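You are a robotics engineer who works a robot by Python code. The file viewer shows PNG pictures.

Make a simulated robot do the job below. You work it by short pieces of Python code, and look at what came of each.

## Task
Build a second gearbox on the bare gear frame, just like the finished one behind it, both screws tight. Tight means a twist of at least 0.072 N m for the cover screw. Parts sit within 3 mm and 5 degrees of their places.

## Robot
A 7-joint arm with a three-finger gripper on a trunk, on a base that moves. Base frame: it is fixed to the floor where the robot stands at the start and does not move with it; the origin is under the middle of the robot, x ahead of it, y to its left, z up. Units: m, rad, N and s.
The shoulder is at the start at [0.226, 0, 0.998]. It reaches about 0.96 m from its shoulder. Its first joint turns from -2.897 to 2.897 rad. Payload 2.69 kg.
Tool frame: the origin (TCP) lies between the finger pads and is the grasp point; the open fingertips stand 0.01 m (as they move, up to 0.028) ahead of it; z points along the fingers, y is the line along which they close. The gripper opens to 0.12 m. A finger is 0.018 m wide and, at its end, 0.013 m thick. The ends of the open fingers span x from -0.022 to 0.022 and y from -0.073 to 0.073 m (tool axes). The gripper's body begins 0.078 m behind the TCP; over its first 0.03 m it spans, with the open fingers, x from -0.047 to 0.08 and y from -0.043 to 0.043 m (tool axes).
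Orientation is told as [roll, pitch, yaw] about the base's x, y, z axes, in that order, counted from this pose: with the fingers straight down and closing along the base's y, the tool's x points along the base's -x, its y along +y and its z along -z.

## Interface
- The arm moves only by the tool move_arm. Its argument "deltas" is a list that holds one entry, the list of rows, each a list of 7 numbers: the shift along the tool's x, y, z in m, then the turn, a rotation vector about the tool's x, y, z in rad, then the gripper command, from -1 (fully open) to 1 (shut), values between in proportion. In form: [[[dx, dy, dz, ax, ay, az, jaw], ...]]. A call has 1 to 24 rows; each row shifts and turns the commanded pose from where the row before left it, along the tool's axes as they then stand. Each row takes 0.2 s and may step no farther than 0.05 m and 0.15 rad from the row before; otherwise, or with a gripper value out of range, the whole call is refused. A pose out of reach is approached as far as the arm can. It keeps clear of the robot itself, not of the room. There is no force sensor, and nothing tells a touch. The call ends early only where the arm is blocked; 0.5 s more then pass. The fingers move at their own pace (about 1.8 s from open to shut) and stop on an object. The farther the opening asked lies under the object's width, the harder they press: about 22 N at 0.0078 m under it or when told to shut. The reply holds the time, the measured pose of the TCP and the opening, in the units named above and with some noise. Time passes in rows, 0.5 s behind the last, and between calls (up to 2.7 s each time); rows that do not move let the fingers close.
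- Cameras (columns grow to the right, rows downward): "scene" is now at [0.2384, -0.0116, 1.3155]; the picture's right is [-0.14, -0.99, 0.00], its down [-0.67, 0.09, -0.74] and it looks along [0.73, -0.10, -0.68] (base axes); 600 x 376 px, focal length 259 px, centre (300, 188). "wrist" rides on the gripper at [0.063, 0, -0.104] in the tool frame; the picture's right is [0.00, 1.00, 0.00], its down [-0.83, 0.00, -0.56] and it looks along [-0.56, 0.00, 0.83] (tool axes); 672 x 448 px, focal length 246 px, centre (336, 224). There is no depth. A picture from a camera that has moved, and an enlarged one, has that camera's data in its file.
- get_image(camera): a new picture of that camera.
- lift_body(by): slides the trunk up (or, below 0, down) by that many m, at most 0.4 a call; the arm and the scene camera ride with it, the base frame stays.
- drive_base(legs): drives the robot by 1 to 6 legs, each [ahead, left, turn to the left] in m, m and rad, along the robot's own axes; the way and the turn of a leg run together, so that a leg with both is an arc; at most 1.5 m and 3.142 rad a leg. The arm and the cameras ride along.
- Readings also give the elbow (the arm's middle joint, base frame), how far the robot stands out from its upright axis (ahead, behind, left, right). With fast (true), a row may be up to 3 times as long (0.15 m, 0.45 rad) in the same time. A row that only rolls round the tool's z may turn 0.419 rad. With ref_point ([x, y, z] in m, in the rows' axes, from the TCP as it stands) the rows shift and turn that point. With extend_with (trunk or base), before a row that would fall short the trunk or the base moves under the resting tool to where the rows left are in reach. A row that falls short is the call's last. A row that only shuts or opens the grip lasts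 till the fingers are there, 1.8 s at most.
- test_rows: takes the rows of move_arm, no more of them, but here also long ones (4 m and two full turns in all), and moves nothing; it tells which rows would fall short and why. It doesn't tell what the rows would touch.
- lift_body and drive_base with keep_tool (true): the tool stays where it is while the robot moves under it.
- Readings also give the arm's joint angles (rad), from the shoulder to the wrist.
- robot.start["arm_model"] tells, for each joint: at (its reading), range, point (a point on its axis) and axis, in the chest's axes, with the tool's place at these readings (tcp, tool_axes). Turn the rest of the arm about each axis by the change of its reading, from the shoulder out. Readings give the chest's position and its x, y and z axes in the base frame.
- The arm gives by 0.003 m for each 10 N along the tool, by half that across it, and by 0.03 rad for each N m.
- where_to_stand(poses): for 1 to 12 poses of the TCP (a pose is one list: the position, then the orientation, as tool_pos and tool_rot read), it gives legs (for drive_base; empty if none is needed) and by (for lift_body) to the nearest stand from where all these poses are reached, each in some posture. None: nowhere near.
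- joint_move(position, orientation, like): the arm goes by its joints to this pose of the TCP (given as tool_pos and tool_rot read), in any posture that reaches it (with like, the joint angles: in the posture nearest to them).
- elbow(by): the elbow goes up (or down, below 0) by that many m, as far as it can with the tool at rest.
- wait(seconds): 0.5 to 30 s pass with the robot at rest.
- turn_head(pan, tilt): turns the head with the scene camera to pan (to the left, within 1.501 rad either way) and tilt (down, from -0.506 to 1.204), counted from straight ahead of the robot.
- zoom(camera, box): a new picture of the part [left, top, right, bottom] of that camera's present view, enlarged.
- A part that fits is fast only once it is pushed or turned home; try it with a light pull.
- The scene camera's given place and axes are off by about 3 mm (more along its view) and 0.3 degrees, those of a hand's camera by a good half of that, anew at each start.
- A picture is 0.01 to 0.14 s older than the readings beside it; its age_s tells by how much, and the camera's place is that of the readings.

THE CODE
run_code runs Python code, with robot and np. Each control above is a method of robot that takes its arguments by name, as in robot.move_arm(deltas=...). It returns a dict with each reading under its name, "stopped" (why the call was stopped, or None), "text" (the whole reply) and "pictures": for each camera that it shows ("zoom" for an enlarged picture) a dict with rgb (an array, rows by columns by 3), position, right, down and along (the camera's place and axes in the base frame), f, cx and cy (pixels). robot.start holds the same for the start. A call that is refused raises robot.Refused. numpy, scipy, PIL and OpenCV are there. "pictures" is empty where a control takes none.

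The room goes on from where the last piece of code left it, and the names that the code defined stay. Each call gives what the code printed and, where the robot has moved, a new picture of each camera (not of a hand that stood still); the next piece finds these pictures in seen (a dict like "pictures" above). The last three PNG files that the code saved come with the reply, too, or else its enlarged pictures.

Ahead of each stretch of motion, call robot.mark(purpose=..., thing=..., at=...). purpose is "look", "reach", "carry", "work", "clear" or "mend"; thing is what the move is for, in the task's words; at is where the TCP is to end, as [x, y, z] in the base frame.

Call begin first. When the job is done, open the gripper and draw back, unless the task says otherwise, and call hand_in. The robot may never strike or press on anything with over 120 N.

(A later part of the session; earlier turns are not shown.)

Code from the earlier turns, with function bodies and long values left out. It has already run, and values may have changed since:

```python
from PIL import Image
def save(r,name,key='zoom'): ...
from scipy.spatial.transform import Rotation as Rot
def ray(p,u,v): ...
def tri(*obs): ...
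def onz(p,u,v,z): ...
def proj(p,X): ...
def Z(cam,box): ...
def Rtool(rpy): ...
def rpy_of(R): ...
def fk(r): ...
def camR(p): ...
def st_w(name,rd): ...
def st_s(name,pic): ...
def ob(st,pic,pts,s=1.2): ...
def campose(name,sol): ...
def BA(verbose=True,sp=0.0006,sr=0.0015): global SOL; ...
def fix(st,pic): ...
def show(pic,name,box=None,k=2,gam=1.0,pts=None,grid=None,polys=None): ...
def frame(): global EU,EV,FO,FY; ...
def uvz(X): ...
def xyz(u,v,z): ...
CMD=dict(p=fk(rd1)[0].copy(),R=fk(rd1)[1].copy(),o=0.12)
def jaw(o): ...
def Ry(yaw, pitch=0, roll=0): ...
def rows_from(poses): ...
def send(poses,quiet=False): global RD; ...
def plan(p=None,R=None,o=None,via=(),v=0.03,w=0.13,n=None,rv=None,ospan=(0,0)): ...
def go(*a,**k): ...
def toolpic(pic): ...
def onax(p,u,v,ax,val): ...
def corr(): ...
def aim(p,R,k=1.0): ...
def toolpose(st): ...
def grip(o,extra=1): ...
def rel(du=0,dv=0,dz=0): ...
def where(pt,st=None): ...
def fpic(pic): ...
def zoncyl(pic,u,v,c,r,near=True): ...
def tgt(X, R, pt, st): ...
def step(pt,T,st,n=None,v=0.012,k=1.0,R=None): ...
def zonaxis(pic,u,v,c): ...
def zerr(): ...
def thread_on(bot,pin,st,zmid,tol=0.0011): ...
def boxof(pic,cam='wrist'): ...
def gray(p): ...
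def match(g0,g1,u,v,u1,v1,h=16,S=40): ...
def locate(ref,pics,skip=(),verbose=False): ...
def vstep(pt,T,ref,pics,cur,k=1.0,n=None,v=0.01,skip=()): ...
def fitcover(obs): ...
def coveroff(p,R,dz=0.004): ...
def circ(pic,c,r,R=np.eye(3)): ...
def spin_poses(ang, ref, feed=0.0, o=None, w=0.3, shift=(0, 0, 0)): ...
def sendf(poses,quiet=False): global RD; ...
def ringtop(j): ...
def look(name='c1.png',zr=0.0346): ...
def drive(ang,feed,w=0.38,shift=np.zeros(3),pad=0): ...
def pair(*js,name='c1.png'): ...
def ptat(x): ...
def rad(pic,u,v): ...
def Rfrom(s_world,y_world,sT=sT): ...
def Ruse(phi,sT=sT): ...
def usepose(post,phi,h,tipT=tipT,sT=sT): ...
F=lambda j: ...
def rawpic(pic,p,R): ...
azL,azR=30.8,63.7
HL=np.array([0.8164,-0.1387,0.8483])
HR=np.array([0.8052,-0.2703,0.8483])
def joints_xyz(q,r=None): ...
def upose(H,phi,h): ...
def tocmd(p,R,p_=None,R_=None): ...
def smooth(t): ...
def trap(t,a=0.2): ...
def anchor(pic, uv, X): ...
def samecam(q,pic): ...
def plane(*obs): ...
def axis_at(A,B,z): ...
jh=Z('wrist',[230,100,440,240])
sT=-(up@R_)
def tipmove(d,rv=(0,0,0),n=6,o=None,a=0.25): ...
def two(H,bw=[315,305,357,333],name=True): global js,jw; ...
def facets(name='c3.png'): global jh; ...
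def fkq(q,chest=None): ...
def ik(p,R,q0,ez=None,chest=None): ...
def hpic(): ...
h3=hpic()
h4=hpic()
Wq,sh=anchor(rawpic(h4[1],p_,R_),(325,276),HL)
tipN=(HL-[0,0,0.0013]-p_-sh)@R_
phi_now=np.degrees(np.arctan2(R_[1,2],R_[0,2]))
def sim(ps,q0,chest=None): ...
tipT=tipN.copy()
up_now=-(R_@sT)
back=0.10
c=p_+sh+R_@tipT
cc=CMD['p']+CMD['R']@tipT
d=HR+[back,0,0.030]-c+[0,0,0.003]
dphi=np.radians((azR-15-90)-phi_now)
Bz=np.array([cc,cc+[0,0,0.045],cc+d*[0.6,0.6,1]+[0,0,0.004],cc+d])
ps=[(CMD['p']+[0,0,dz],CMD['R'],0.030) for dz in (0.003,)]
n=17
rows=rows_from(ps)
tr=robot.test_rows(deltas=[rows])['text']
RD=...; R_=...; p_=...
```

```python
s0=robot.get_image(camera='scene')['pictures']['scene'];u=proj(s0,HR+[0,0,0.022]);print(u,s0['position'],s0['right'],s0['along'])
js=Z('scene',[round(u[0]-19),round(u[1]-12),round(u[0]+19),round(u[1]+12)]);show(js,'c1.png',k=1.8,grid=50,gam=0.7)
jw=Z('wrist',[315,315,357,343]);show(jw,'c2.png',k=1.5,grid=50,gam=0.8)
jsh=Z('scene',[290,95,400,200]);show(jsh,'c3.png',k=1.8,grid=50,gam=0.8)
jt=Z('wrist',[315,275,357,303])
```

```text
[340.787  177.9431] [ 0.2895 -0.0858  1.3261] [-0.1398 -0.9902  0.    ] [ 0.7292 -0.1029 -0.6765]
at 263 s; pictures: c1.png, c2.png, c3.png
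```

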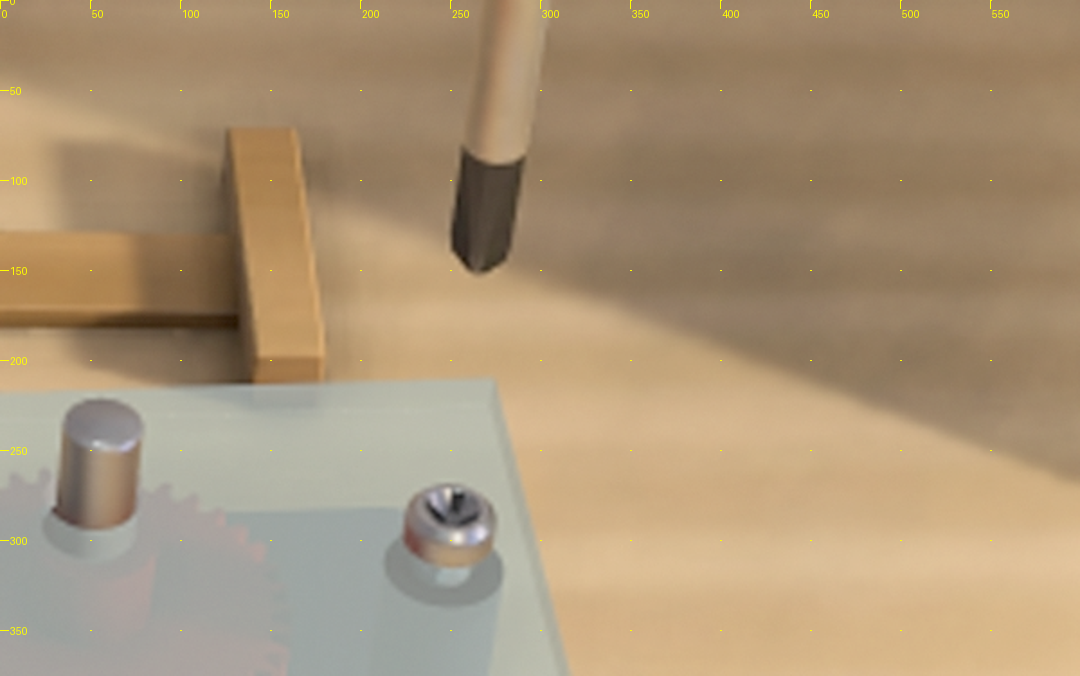

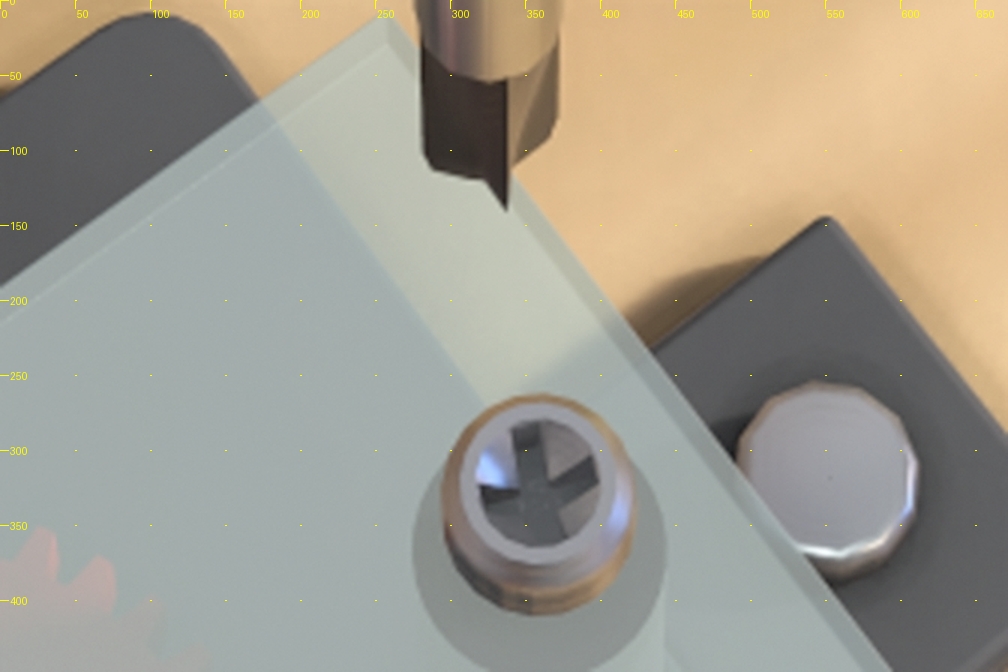

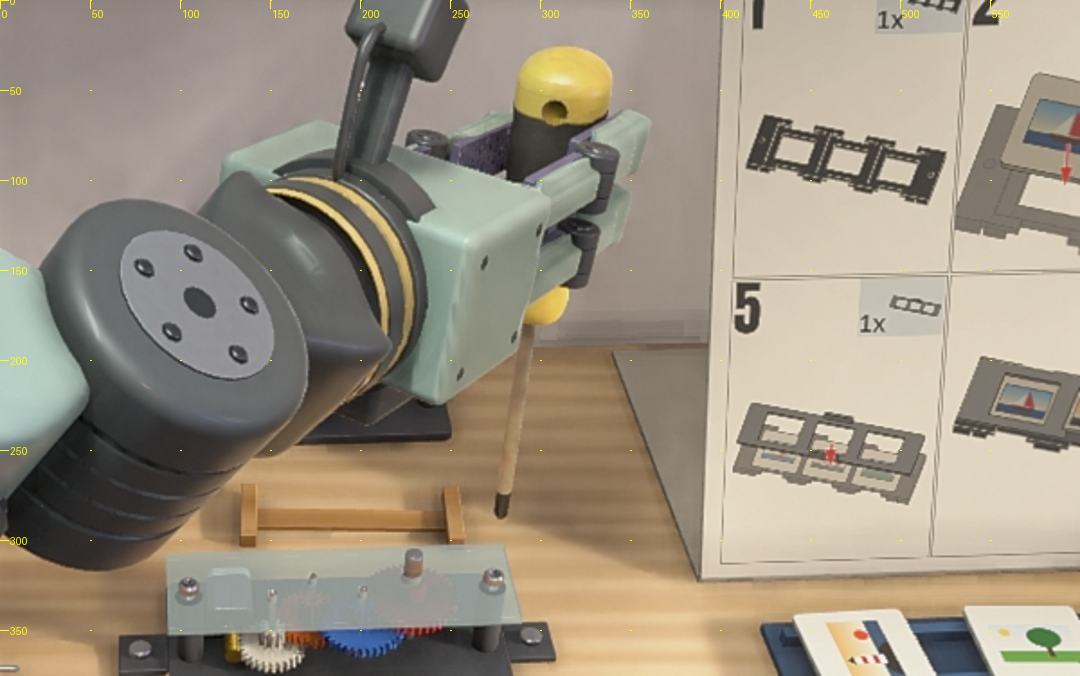

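```python
p_,R_=fk(RD)
Wq,sh=anchor(rawpic(jw,p_,R_),(359.5,321.5),HR);Sq,sh2=anchor(js,(251,282),HR);print(sh*1000,sh2*1000)
Xb,res=tri((Wq,326.5,22),(Sq,274.5,79.5));print('boundary',(Xb-HR)*1000,res*1000,'tool',(Xb-p_-sh)@R_)
print('by tipT',(p_+sh+R_@(tipT-sT*0.0135)-HR)*1000)
E=np.array([onz(Wq,*e,0.8483) for e in [(350,282),(397,312),(368,362),(321,333)]])
for i in (0,1):
    d=E[i+2]-E[i];print('az',np.degrees(np.arctan2(d[1],d[0]))%90)
print('phi',np.degrees(np.arctan2(R_[1,2],R_[0,2])),'fin',np.degrees(np.arcsin(11.5/47)))
# lean: handle top vs tip in the wrist view
jh=Z('wrist',[285,135,387,203])
T=toolpic(jh);Tw=toolpic(jw)
o,d=ray(T,326.5,100);Xh=o+d*(0.0165-o[2])/d[2];print('handle top in tool',Xh)
bt=(Xb-p_-sh)@R_;s_new=bt-np.array([0.0234,Xh[1],0.0154]);s_new/=np.linalg.norm(s_new);print(s_new,'up',-(R_@s_new))
```

```text
[-0.5313 -1.4888  0.2197] [-1.4338 -5.5075  0.5108]
boundary [ 1.8501  0.3142 44.3719] [0.3754 0.3754] tool [-0.1457  0.0012  0.0457]
by tipT [ 2.2183  0.7192 42.6247]
az 61.13561608026686
az 63.25078952967427
phi -41.65791009448156 fin 14.162973809369621
handle top in tool [ 0.026  -0.      0.0165]
[-0.9843  0.007   0.1764] up [ 0.0051 -0.014   0.9999]
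at 263 s; pictures: 536_zoom.png
```

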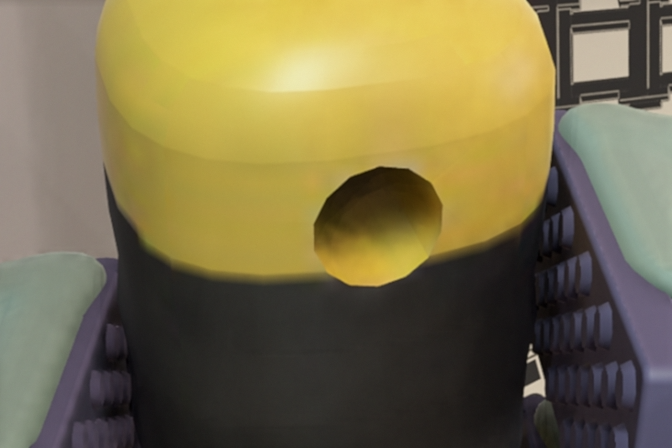

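```python
up=-(R_@s_new);rvc=np.cross(up,[0,0,1])*0.8;sT=s_new
robot.mark(purpose='work',thing='right cover screw',at=list(map(float,p_+[-0.002,-0.0005,-0.031])))
ps=tipmove([-0.002,-0.0005,-0.0245],rvc,n=5)
send(ps+[ps[-1]]*2);two(HR)
```

```text
t 265.7 fk [ 0.7929 -0.2574  1.0212] [-0.027   1.3846  2.3842] err mm [-0.6  0.   4.6] mrad [ 2.6  7.3 -4.8] open 0.034 q [-1.115, 2.028, 1.59, 2.332, -0.072, -0.436, 1.208] stop None
at 266 s; pictures: scene, wrist, c1.png, c2.png
```

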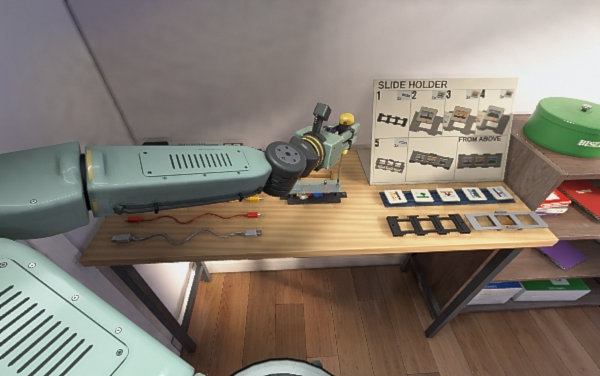

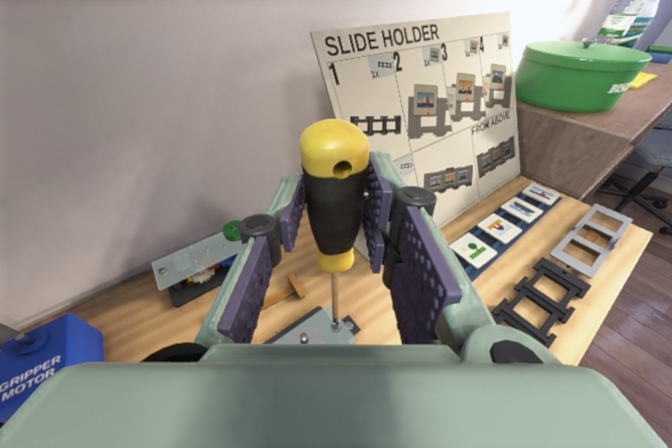

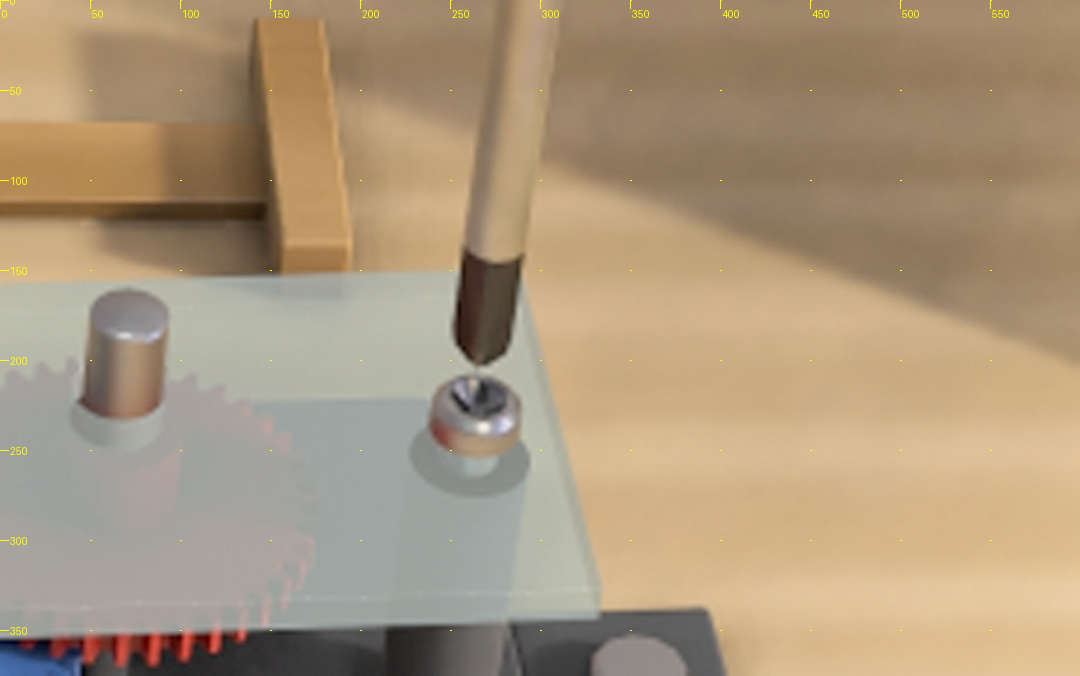

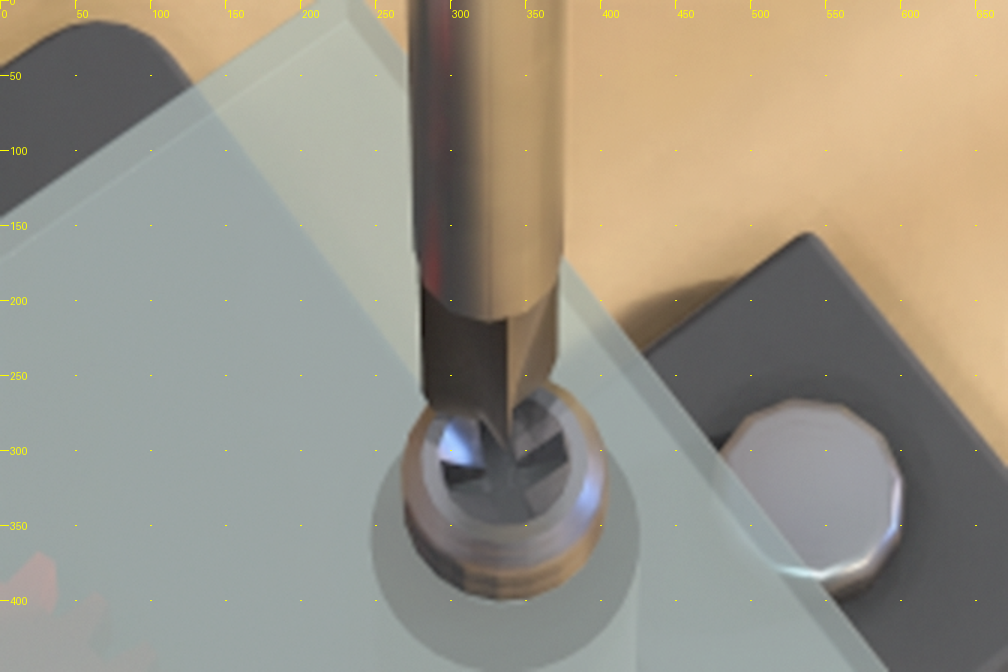

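```python
p_,R_=fk(RD)
Wq,sh=anchor(rawpic(jw,p_,R_),(336,306),HR);Sq,sh2=anchor(js,(265,221.5),HR)
Xb,res=tri((Wq,326.5,182),(Sq,273.5,136));print('boundary',(Xb-HR)*1000,res*1000)
X2=onz(Wq,326.5,182,Xb[2]);print('wrist only',(X2-HR)*1000)
tipX=X2+R_@sT*0.013;print('tip',(tipX-HR)*1000)
dxy=(HR-tipX)[:2];dz=(Xb-HR)[2]-0.0121
print(dxy,dz)
if np.linalg.norm(dxy)<0.002 and 0.006<dz<0.011:
    c0=CMD['p'].copy();ps=[]
    for l,f in [(0.5,0.12),(1,0.3),(1,0.5),(1,0.7),(1,0.87),(1,1),(1,1)]:
        ps.append((c0+np.array([*(dxy*l),-f*(dz+0.0003)]),CMD['R'],CMD['o']))
    send(ps);two(HR)
```

```text
boundary [-0.4403  0.8963 20.3186] [0.2445 0.2445]
wrist only [-0.4371  1.1504 20.3186]
tip [-0.5392  1.2066  7.3191]
[ 0.0005 -0.0012] 0.008218584827548225
t 267.2 fk [ 0.7909 -0.258   1.0156] [-0.0514  1.3981  2.3604] err mm [-3.2  0.6  7.6] mrad [-3.6 -5.5 -4.7] open 0.034 q [-1.105, 1.976, 1.59, 2.335, -0.089, -0.457, 1.274] stop None
at 267 s; pictures: scene, wrist, c1.png, c2.png
```

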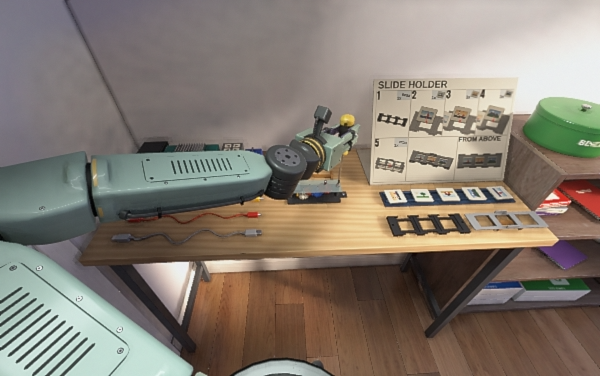

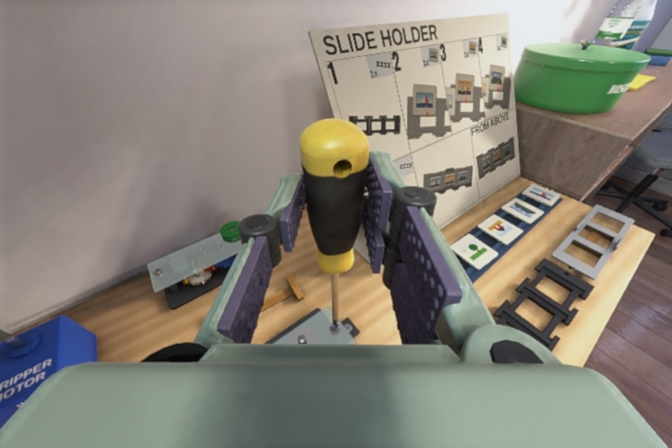

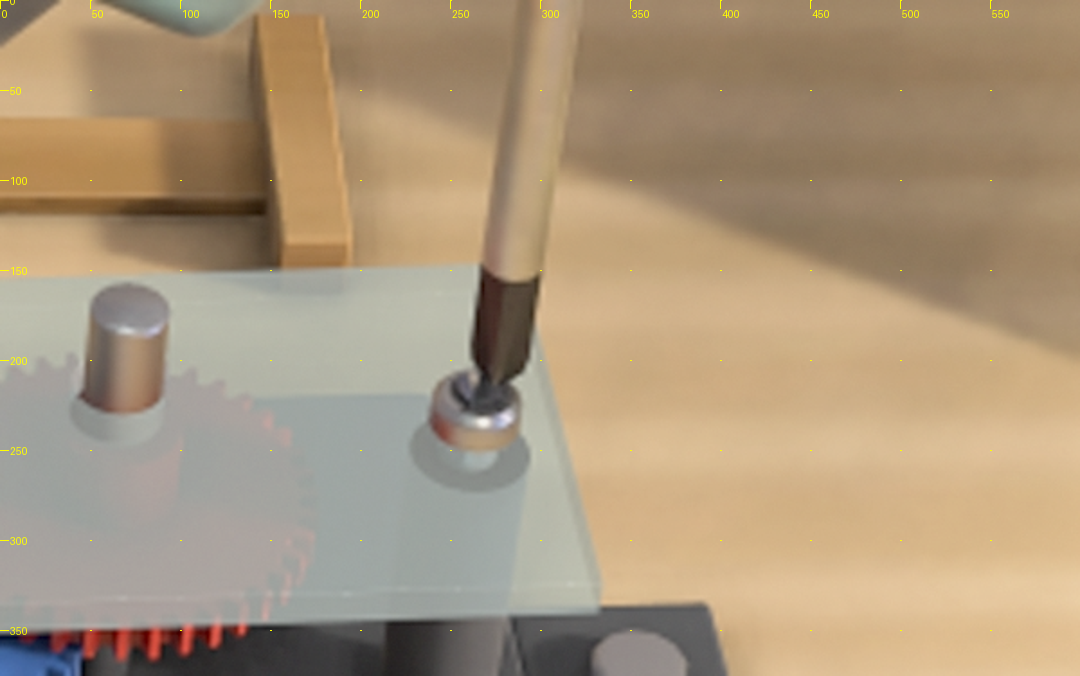

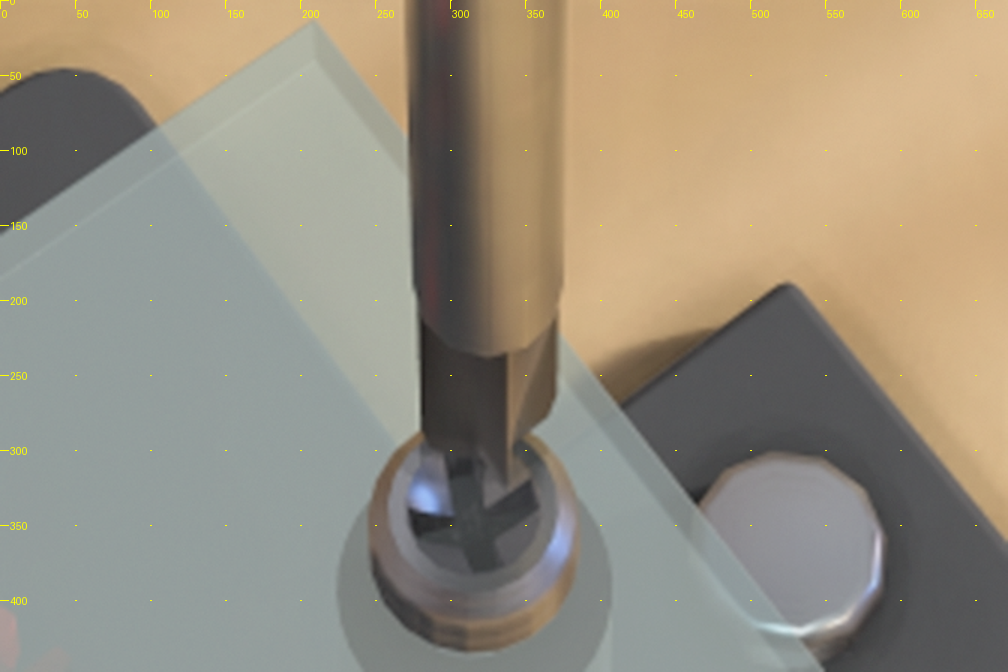

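```python
def meas(H,hw,hs,bw,bs):
    p_,R_=fk(RD)
    Wq,sh=anchor(rawpic(jw,p_,R_),hw,H);Sq,sh2=anchor(js,hs,H)
    Xb,res=tri((Wq,*bw),(Sq,*bs));print('boundary',((Xb-H)*1000).round(2),res*1000,'tool',(Xb-p_-sh)@R_)
    return Xb-H
meas(HR,(315.5,340),(265,218.5),(326,206),(283,146))
two(HR)
```

```text
boundary [ 0.23 -1.43 16.49] [0.1863 0.1863] tool [-0.1461  0.001   0.0442]
at 267 s; pictures: c1.png, c2.png
```

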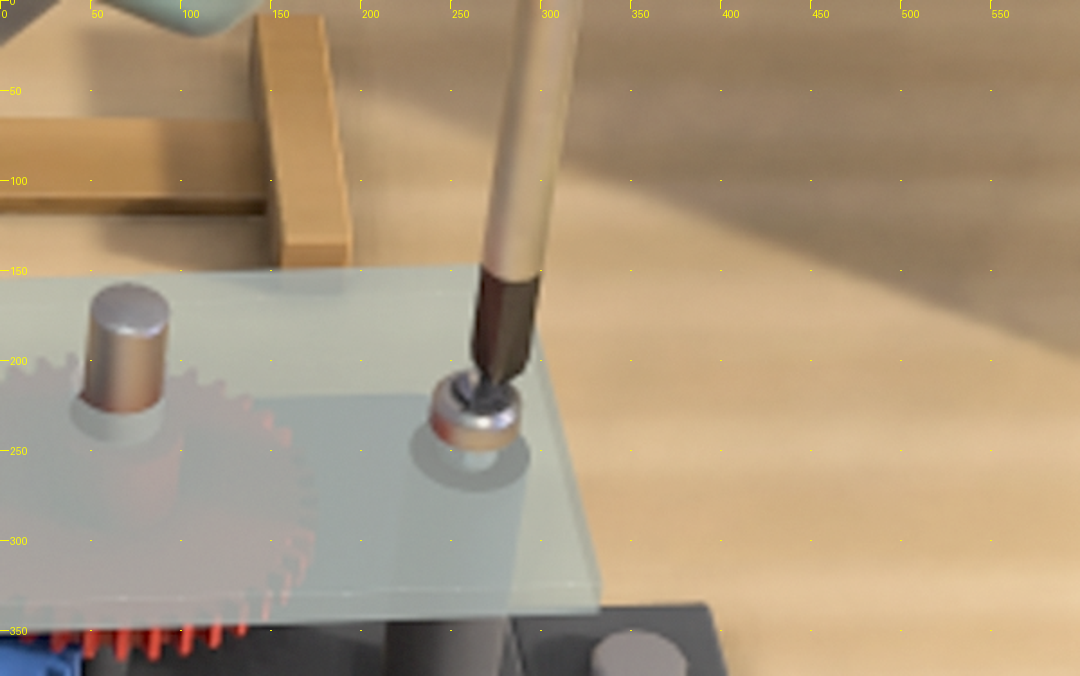

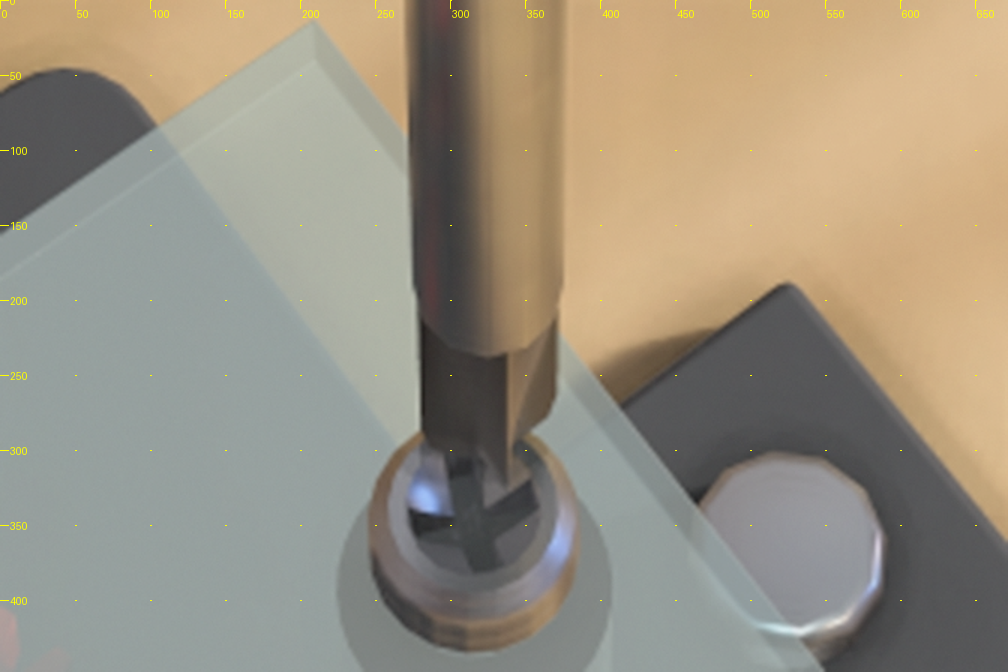

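```python
robot.mark(purpose='mend',thing='right cover screw',at=list(map(float,fk(RD)[0]+[0,0.0012,0.001])))
c0=CMD['p'].copy()
send([(c0+np.array([-0.0002*l,0.0012*l,dz/1000]),CMD['R'],CMD['o']) for l,dz in [(0,2.5),(0.3,4.6),(1,5.2),(1,5.2),(1,5.2)]]);two(HR)
```

```text
t 268.3 fk [ 0.7918 -0.2581  1.0172] [-0.0387  1.3861  2.3713] err mm [-2.  -0.7  3.9] mrad [ 3.2  4.7 -6.2] open 0.034 q [-1.108, 1.993, 1.587, 2.334, -0.105, -0.447, 1.271] stop None
at 268 s; pictures: scene, wrist, c1.png, c2.png
```

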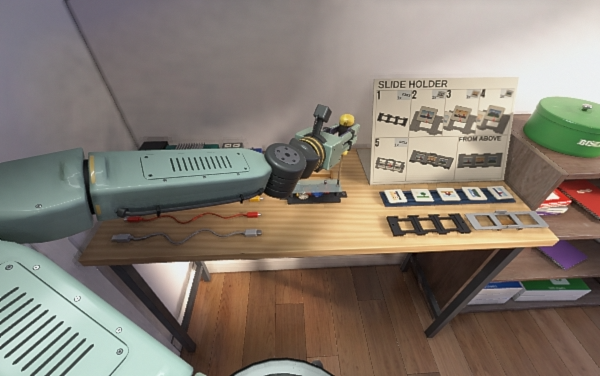

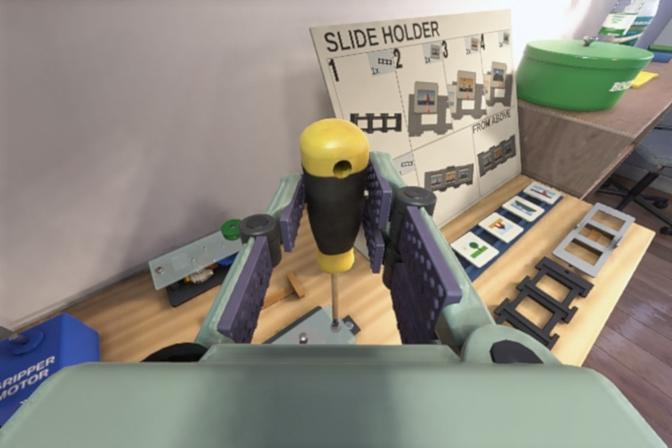

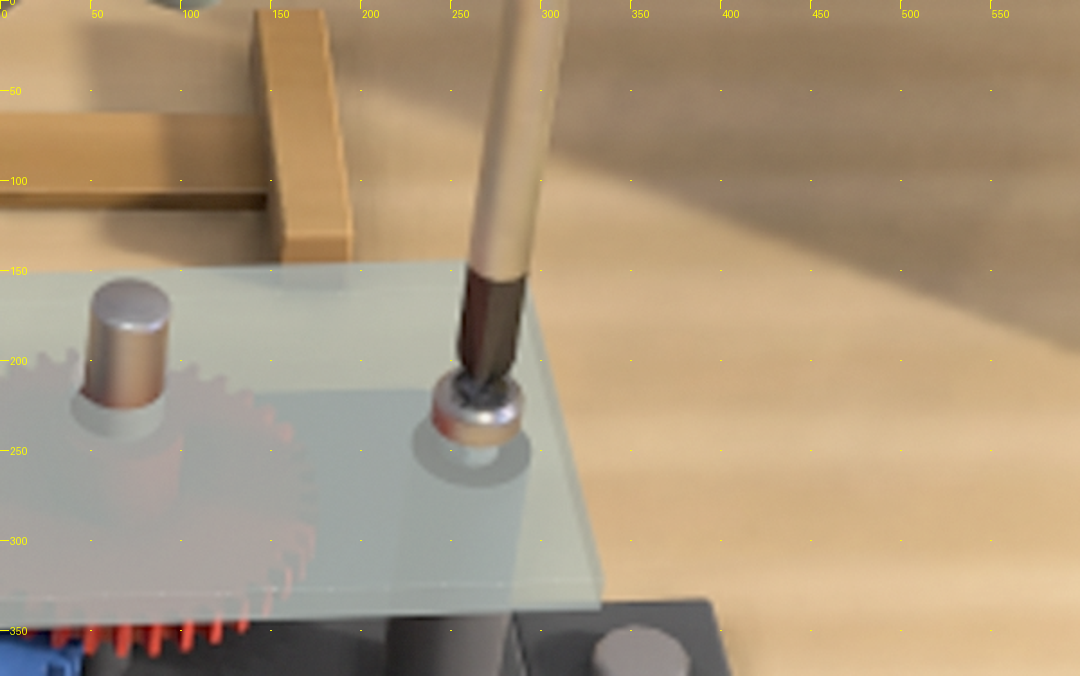

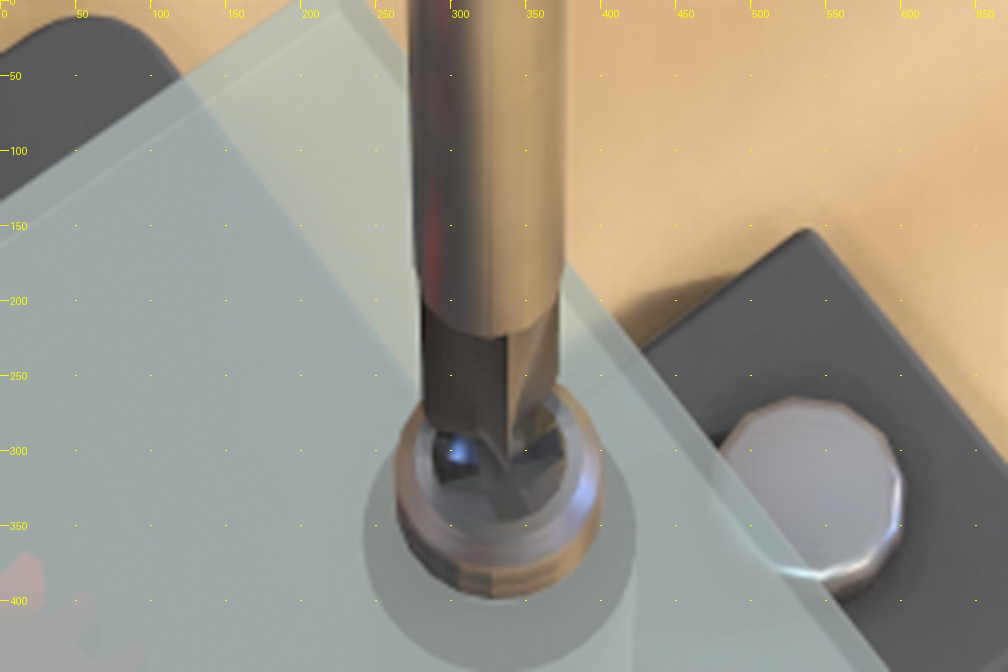

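```python
e=meas(HR,(332.5,304),(266,215.5),(327,194),(275.5,147))
dxy=-e[:2];dz=e[2]-0.0121;print(dxy,dz)
if np.linalg.norm(dxy)<0.001:
    robot.mark(purpose='work',thing='right cover screw',at=list(map(float,fk(RD)[0]+[0,0,-dz])))
    c0=CMD['p'].copy();ps=[]
    for l,f in [(1,0.12),(1,0.35),(1,0.6),(1,0.85),(1,1),(1,1)]:
        ps.append((c0+np.array([*(dxy*l*0.7),-f*(dz+0.0003)]),CMD['R'],CMD['o']))
    send(ps);two(HR)
```

```text
boundary [ 0.18  0.03 15.77] [0.1797 0.1797] tool [-0.1473  0.0011  0.0458]
[-0.0002 -0.    ] 0.003671981833117899
t 269.6 fk [ 0.7924 -0.2572  1.0152] [-0.027   1.3881  2.3845] err mm [-1.3  0.2  5.9] mrad [ 0.2  4.8 -4.6] open 0.034 q [-1.107, 1.984, 1.592, 2.334, -0.098, -0.45, 1.272] stop None
at 270 s; pictures: scene, wrist, c1.png, c2.png
```

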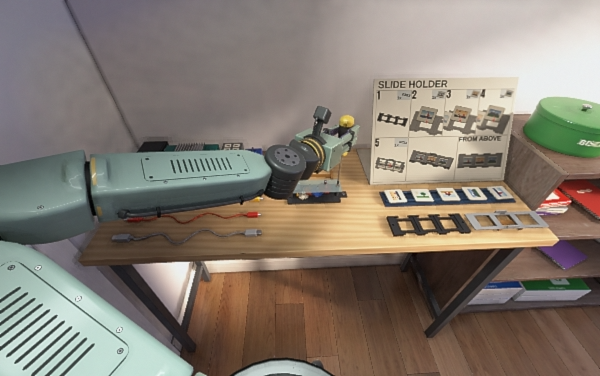

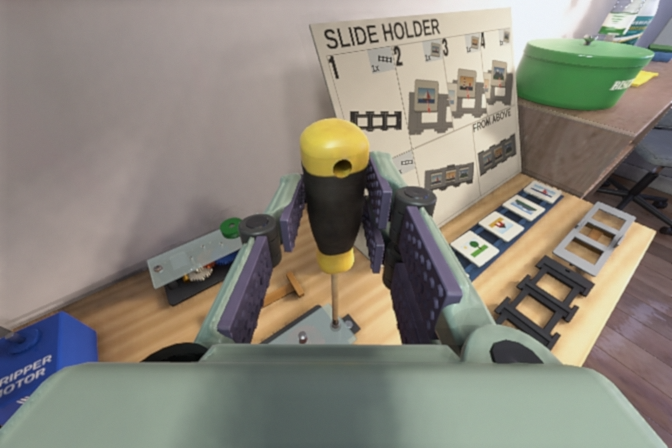

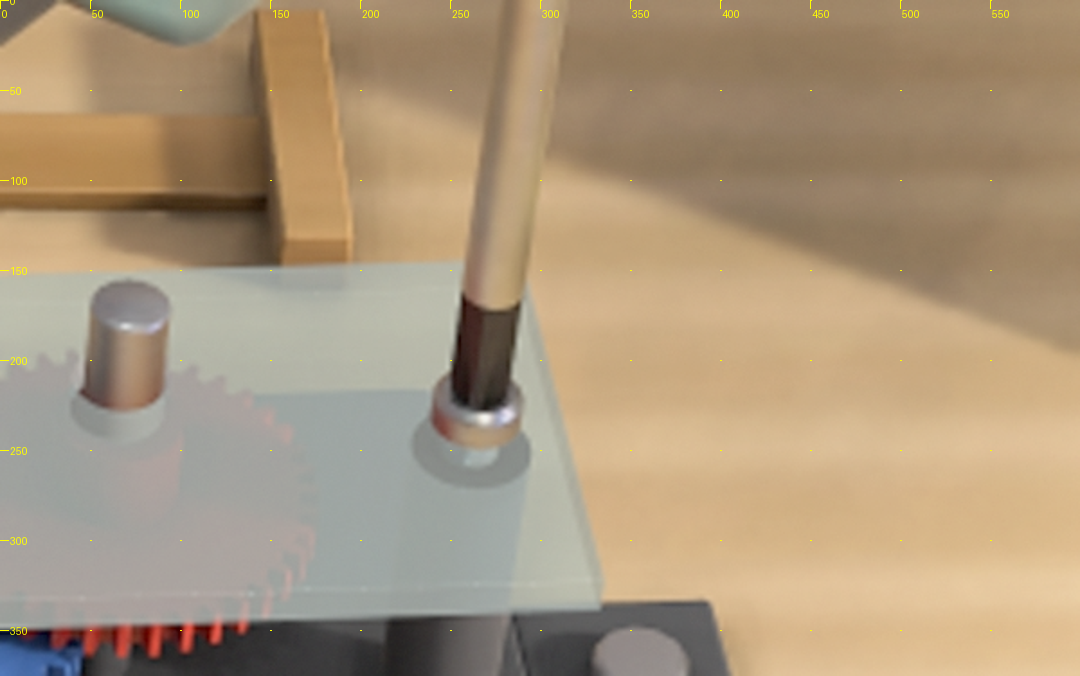

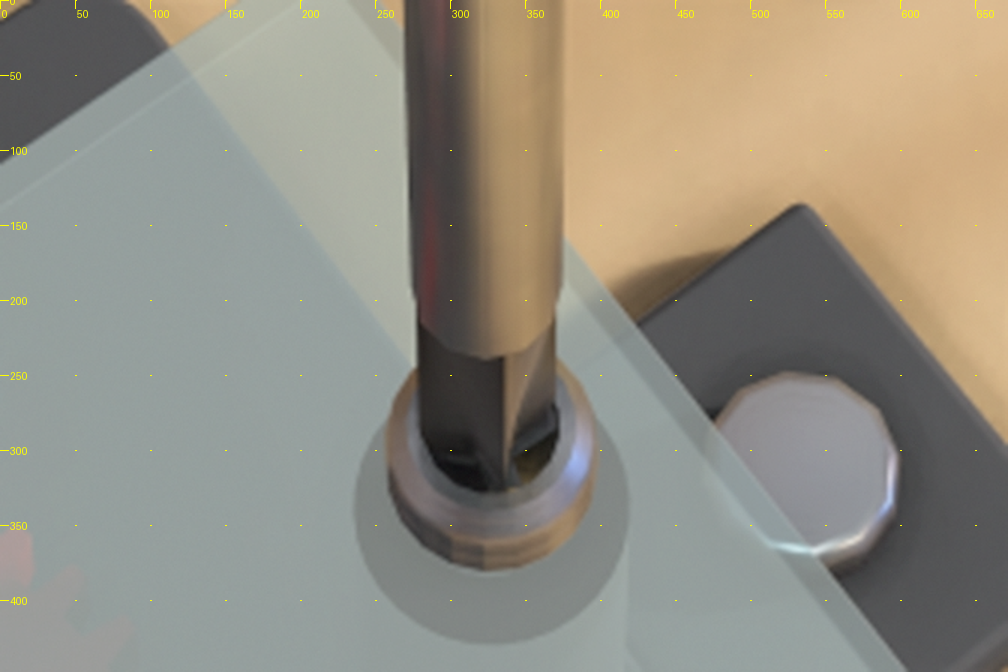

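```python
p_,R_=fk(RD)
Wq,sh=anchor(rawpic(jw,p_,R_),(328,283),HR);tipT=(HR-[0,0,0.0005]-p_-sh)@R_;print(tipT)
hR=[hpic()]
ps=[(CMD['p']-[0,0,0.0009],CMD['R'],0.030)]
sv=dict(CMD);CMD['p']=ps[0][0]
ps+=tipmove([0,0,-0.0005],[0,0,-np.radians(30)],n=11,o=0.030);CMD.update(sv)
send(ps+[ps[-1]]);two(HR);hR.append(hpic())
def hcmp(a,b): Image.fromarray(np.hstack([(255*(j['rgb'][:,:]/255.)**0.7).astype(np.uint8) for j in (a[0],b[0])])).save('c3.png')
hcmp(hR[-2],hR[-1]);print(RD['elbow'])
```

```text
[-0.1611  0.001   0.0487]
t 272.3 fk [ 0.8001 -0.2508  1.0148] [-0.0273  1.3936  1.867 ] err mm [-1.9  1.   6.9] mrad [-2.7  2.4  1.8] open 0.034 q [-1.093, 1.778, 1.583, 1.979, 0.063, 0.377, 1.377] stop None
[0.4712, 0.2225, 1.0814]
at 272 s; pictures: scene, wrist, c1.png, c2.png, c3.png
```

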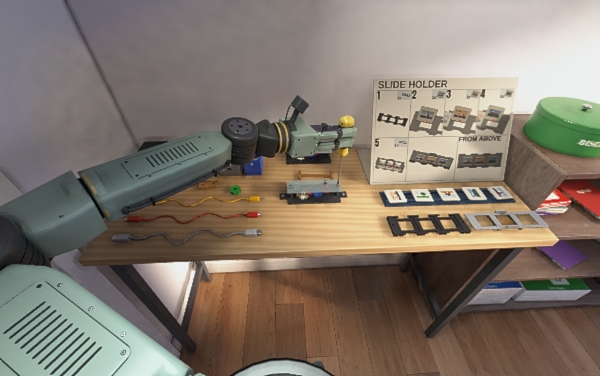

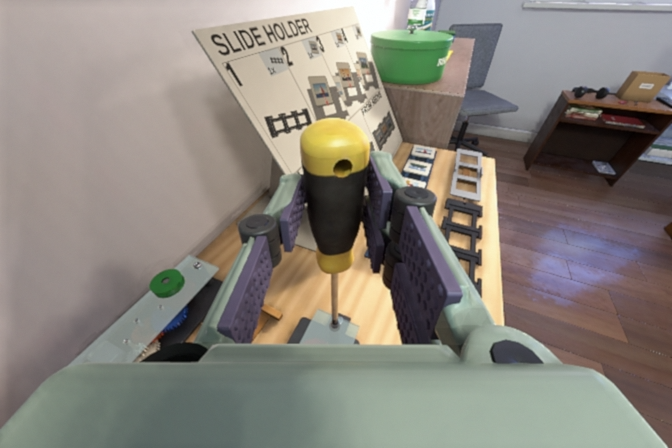

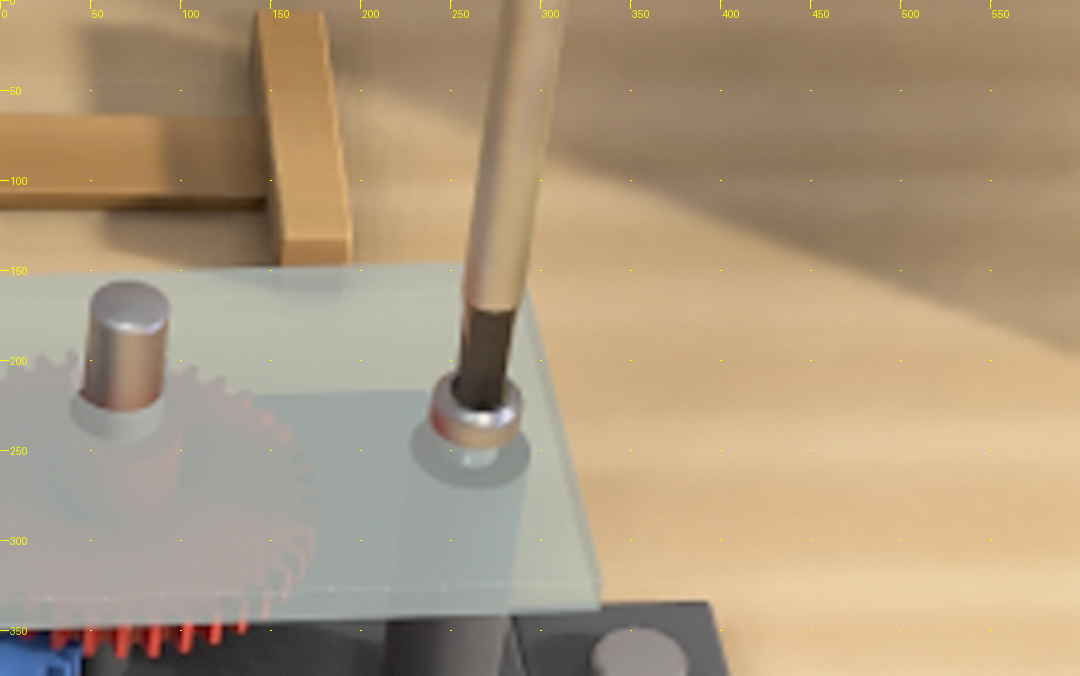

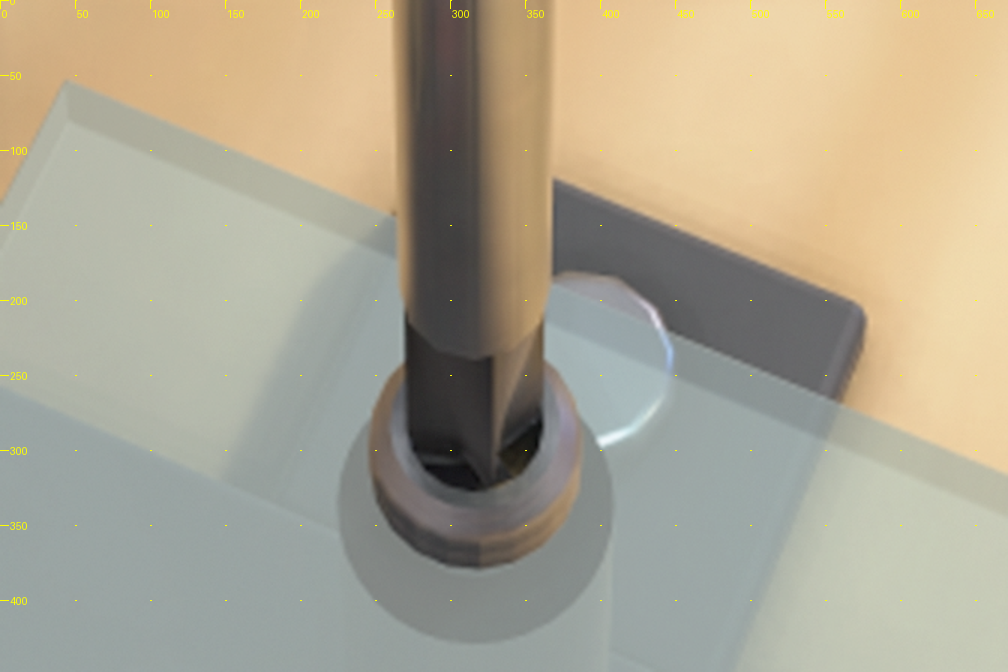

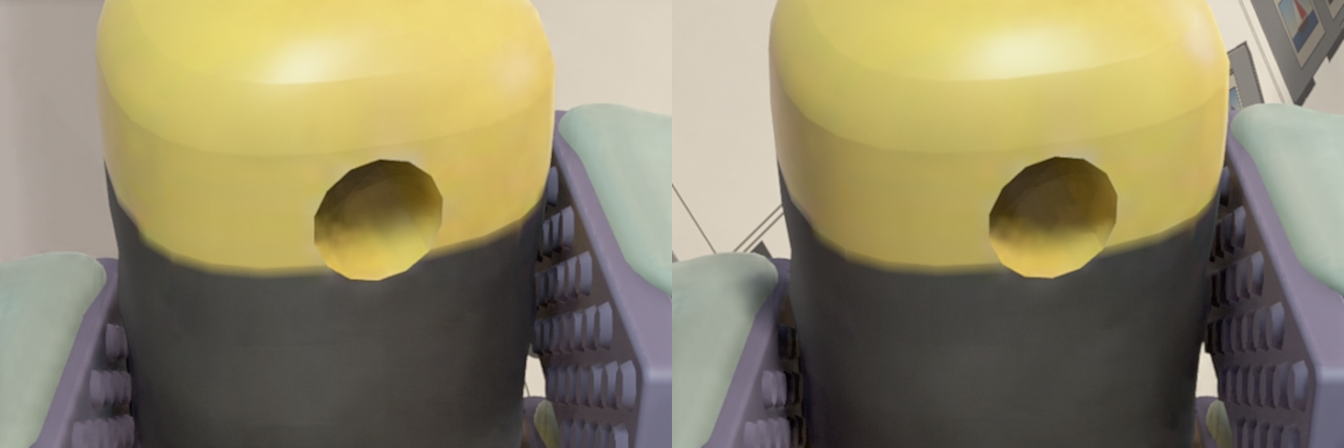

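```python
ps=tipmove([0,0,-0.0015],[0,0,-np.radians(35)],n=10,o=0.030,a=0.15)
send(ps+[ps[-1]]);two(HR);hR.append(hpic());hcmp(hR[-2],hR[-1]);print(joints_xyz(RD['joint angles']).round(3))
```

```text
t 274.6 fk [ 0.8116 -0.252   1.0117] [-0.0151  1.3951  1.2641] err mm [-1.9 -0.5  5.3] mrad [-1.6  6.  -2.3] open 0.034 q [-0.752, 1.676, 1.587, 1.354, 0.08, 1.267, 1.51] stop None
[[ 0.276 -0.074  1.109]
 [ 0.276 -0.074  1.009]
 [ 0.354 -0.001  1.02 ]
 [ 0.562  0.145  1.046]
 [ 0.676  0.109  1.051]
 [ 0.878 -0.03   1.053]
 [ 0.859 -0.096  1.041]
 [ 0.812 -0.252  1.012]]
at 275 s; pictures: scene, wrist, c1.png, c2.png, c3.png
```

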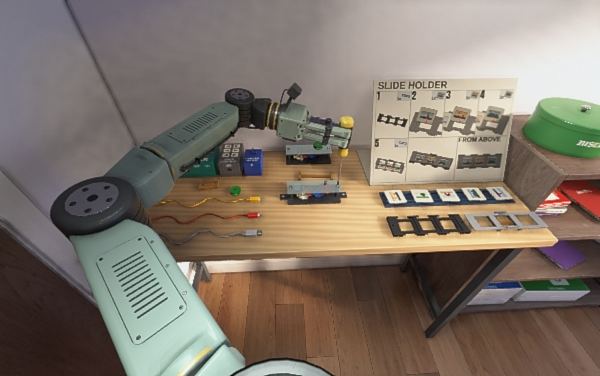

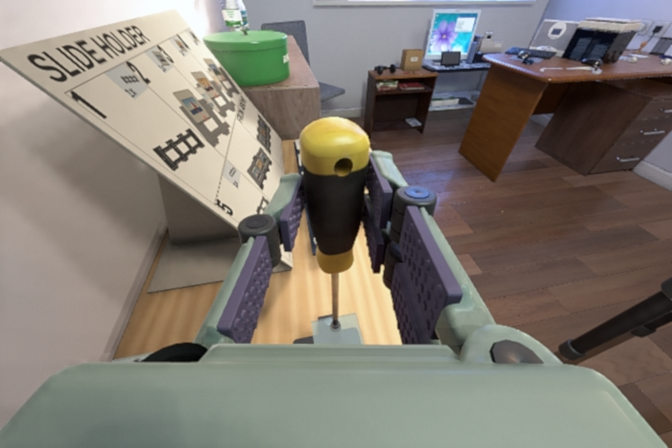

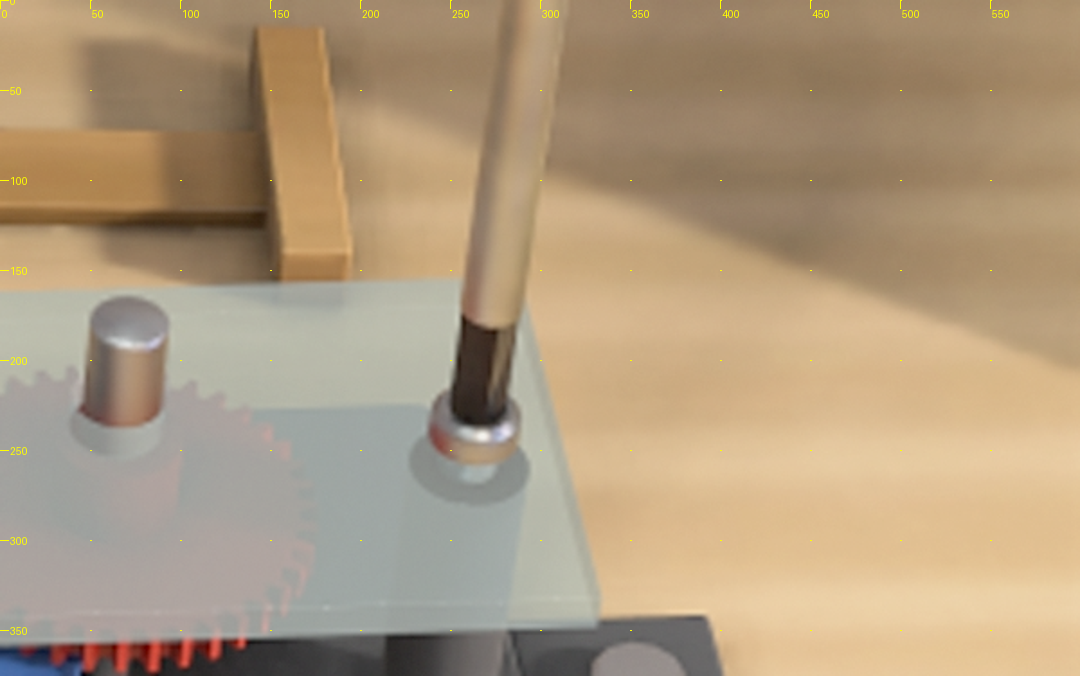

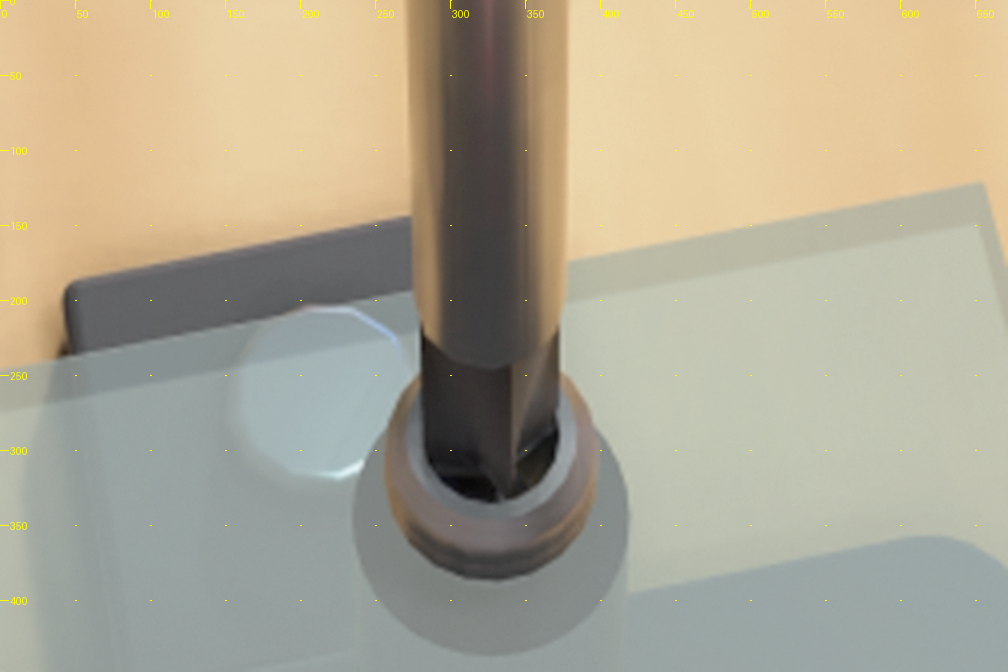

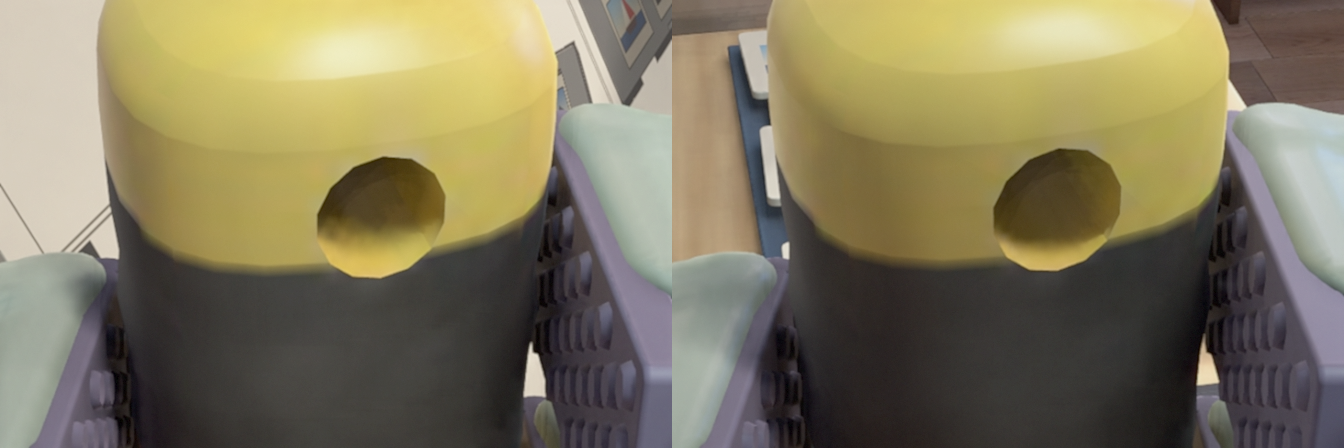

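```python
ps=tipmove([0,0,-0.0016],[0,0,-np.radians(22)],n=8,o=0.030,a=0.15)
tr=robot.test_rows(deltas=[rows_from(ps)])['text'];print(tr)
if 'every row is in reach' in tr:
    send(ps+[ps[-1]]);two(HR);hR.append(hpic());hcmp(hR[-2],hR[-1]);print(joints_xyz(RD['joint angles']).round(3))
```

```text
every row is in reach
t 276.5 fk [ 0.8182 -0.2543  1.0121] [-0.0435  1.3981  0.8544] err mm [-1.9  0.4  7.3] mrad [-4.8  4.4 -0. ] open 0.034 q [-0.417, 1.653, 1.599, 0.829, 0.089, 1.833, 1.588] stop None
[[ 0.277 -0.074  1.108]
 [ 0.277 -0.074  1.008]
 [ 0.375 -0.031  1.017]
 [ 0.619  0.039  1.037]
 [ 0.738  0.025  1.044]
 [ 0.963 -0.073  1.053]
 [ 0.92  -0.127  1.041]
 [ 0.818 -0.254  1.012]]
at 277 s; pictures: scene, wrist, c1.png, c2.png, c3.png
```

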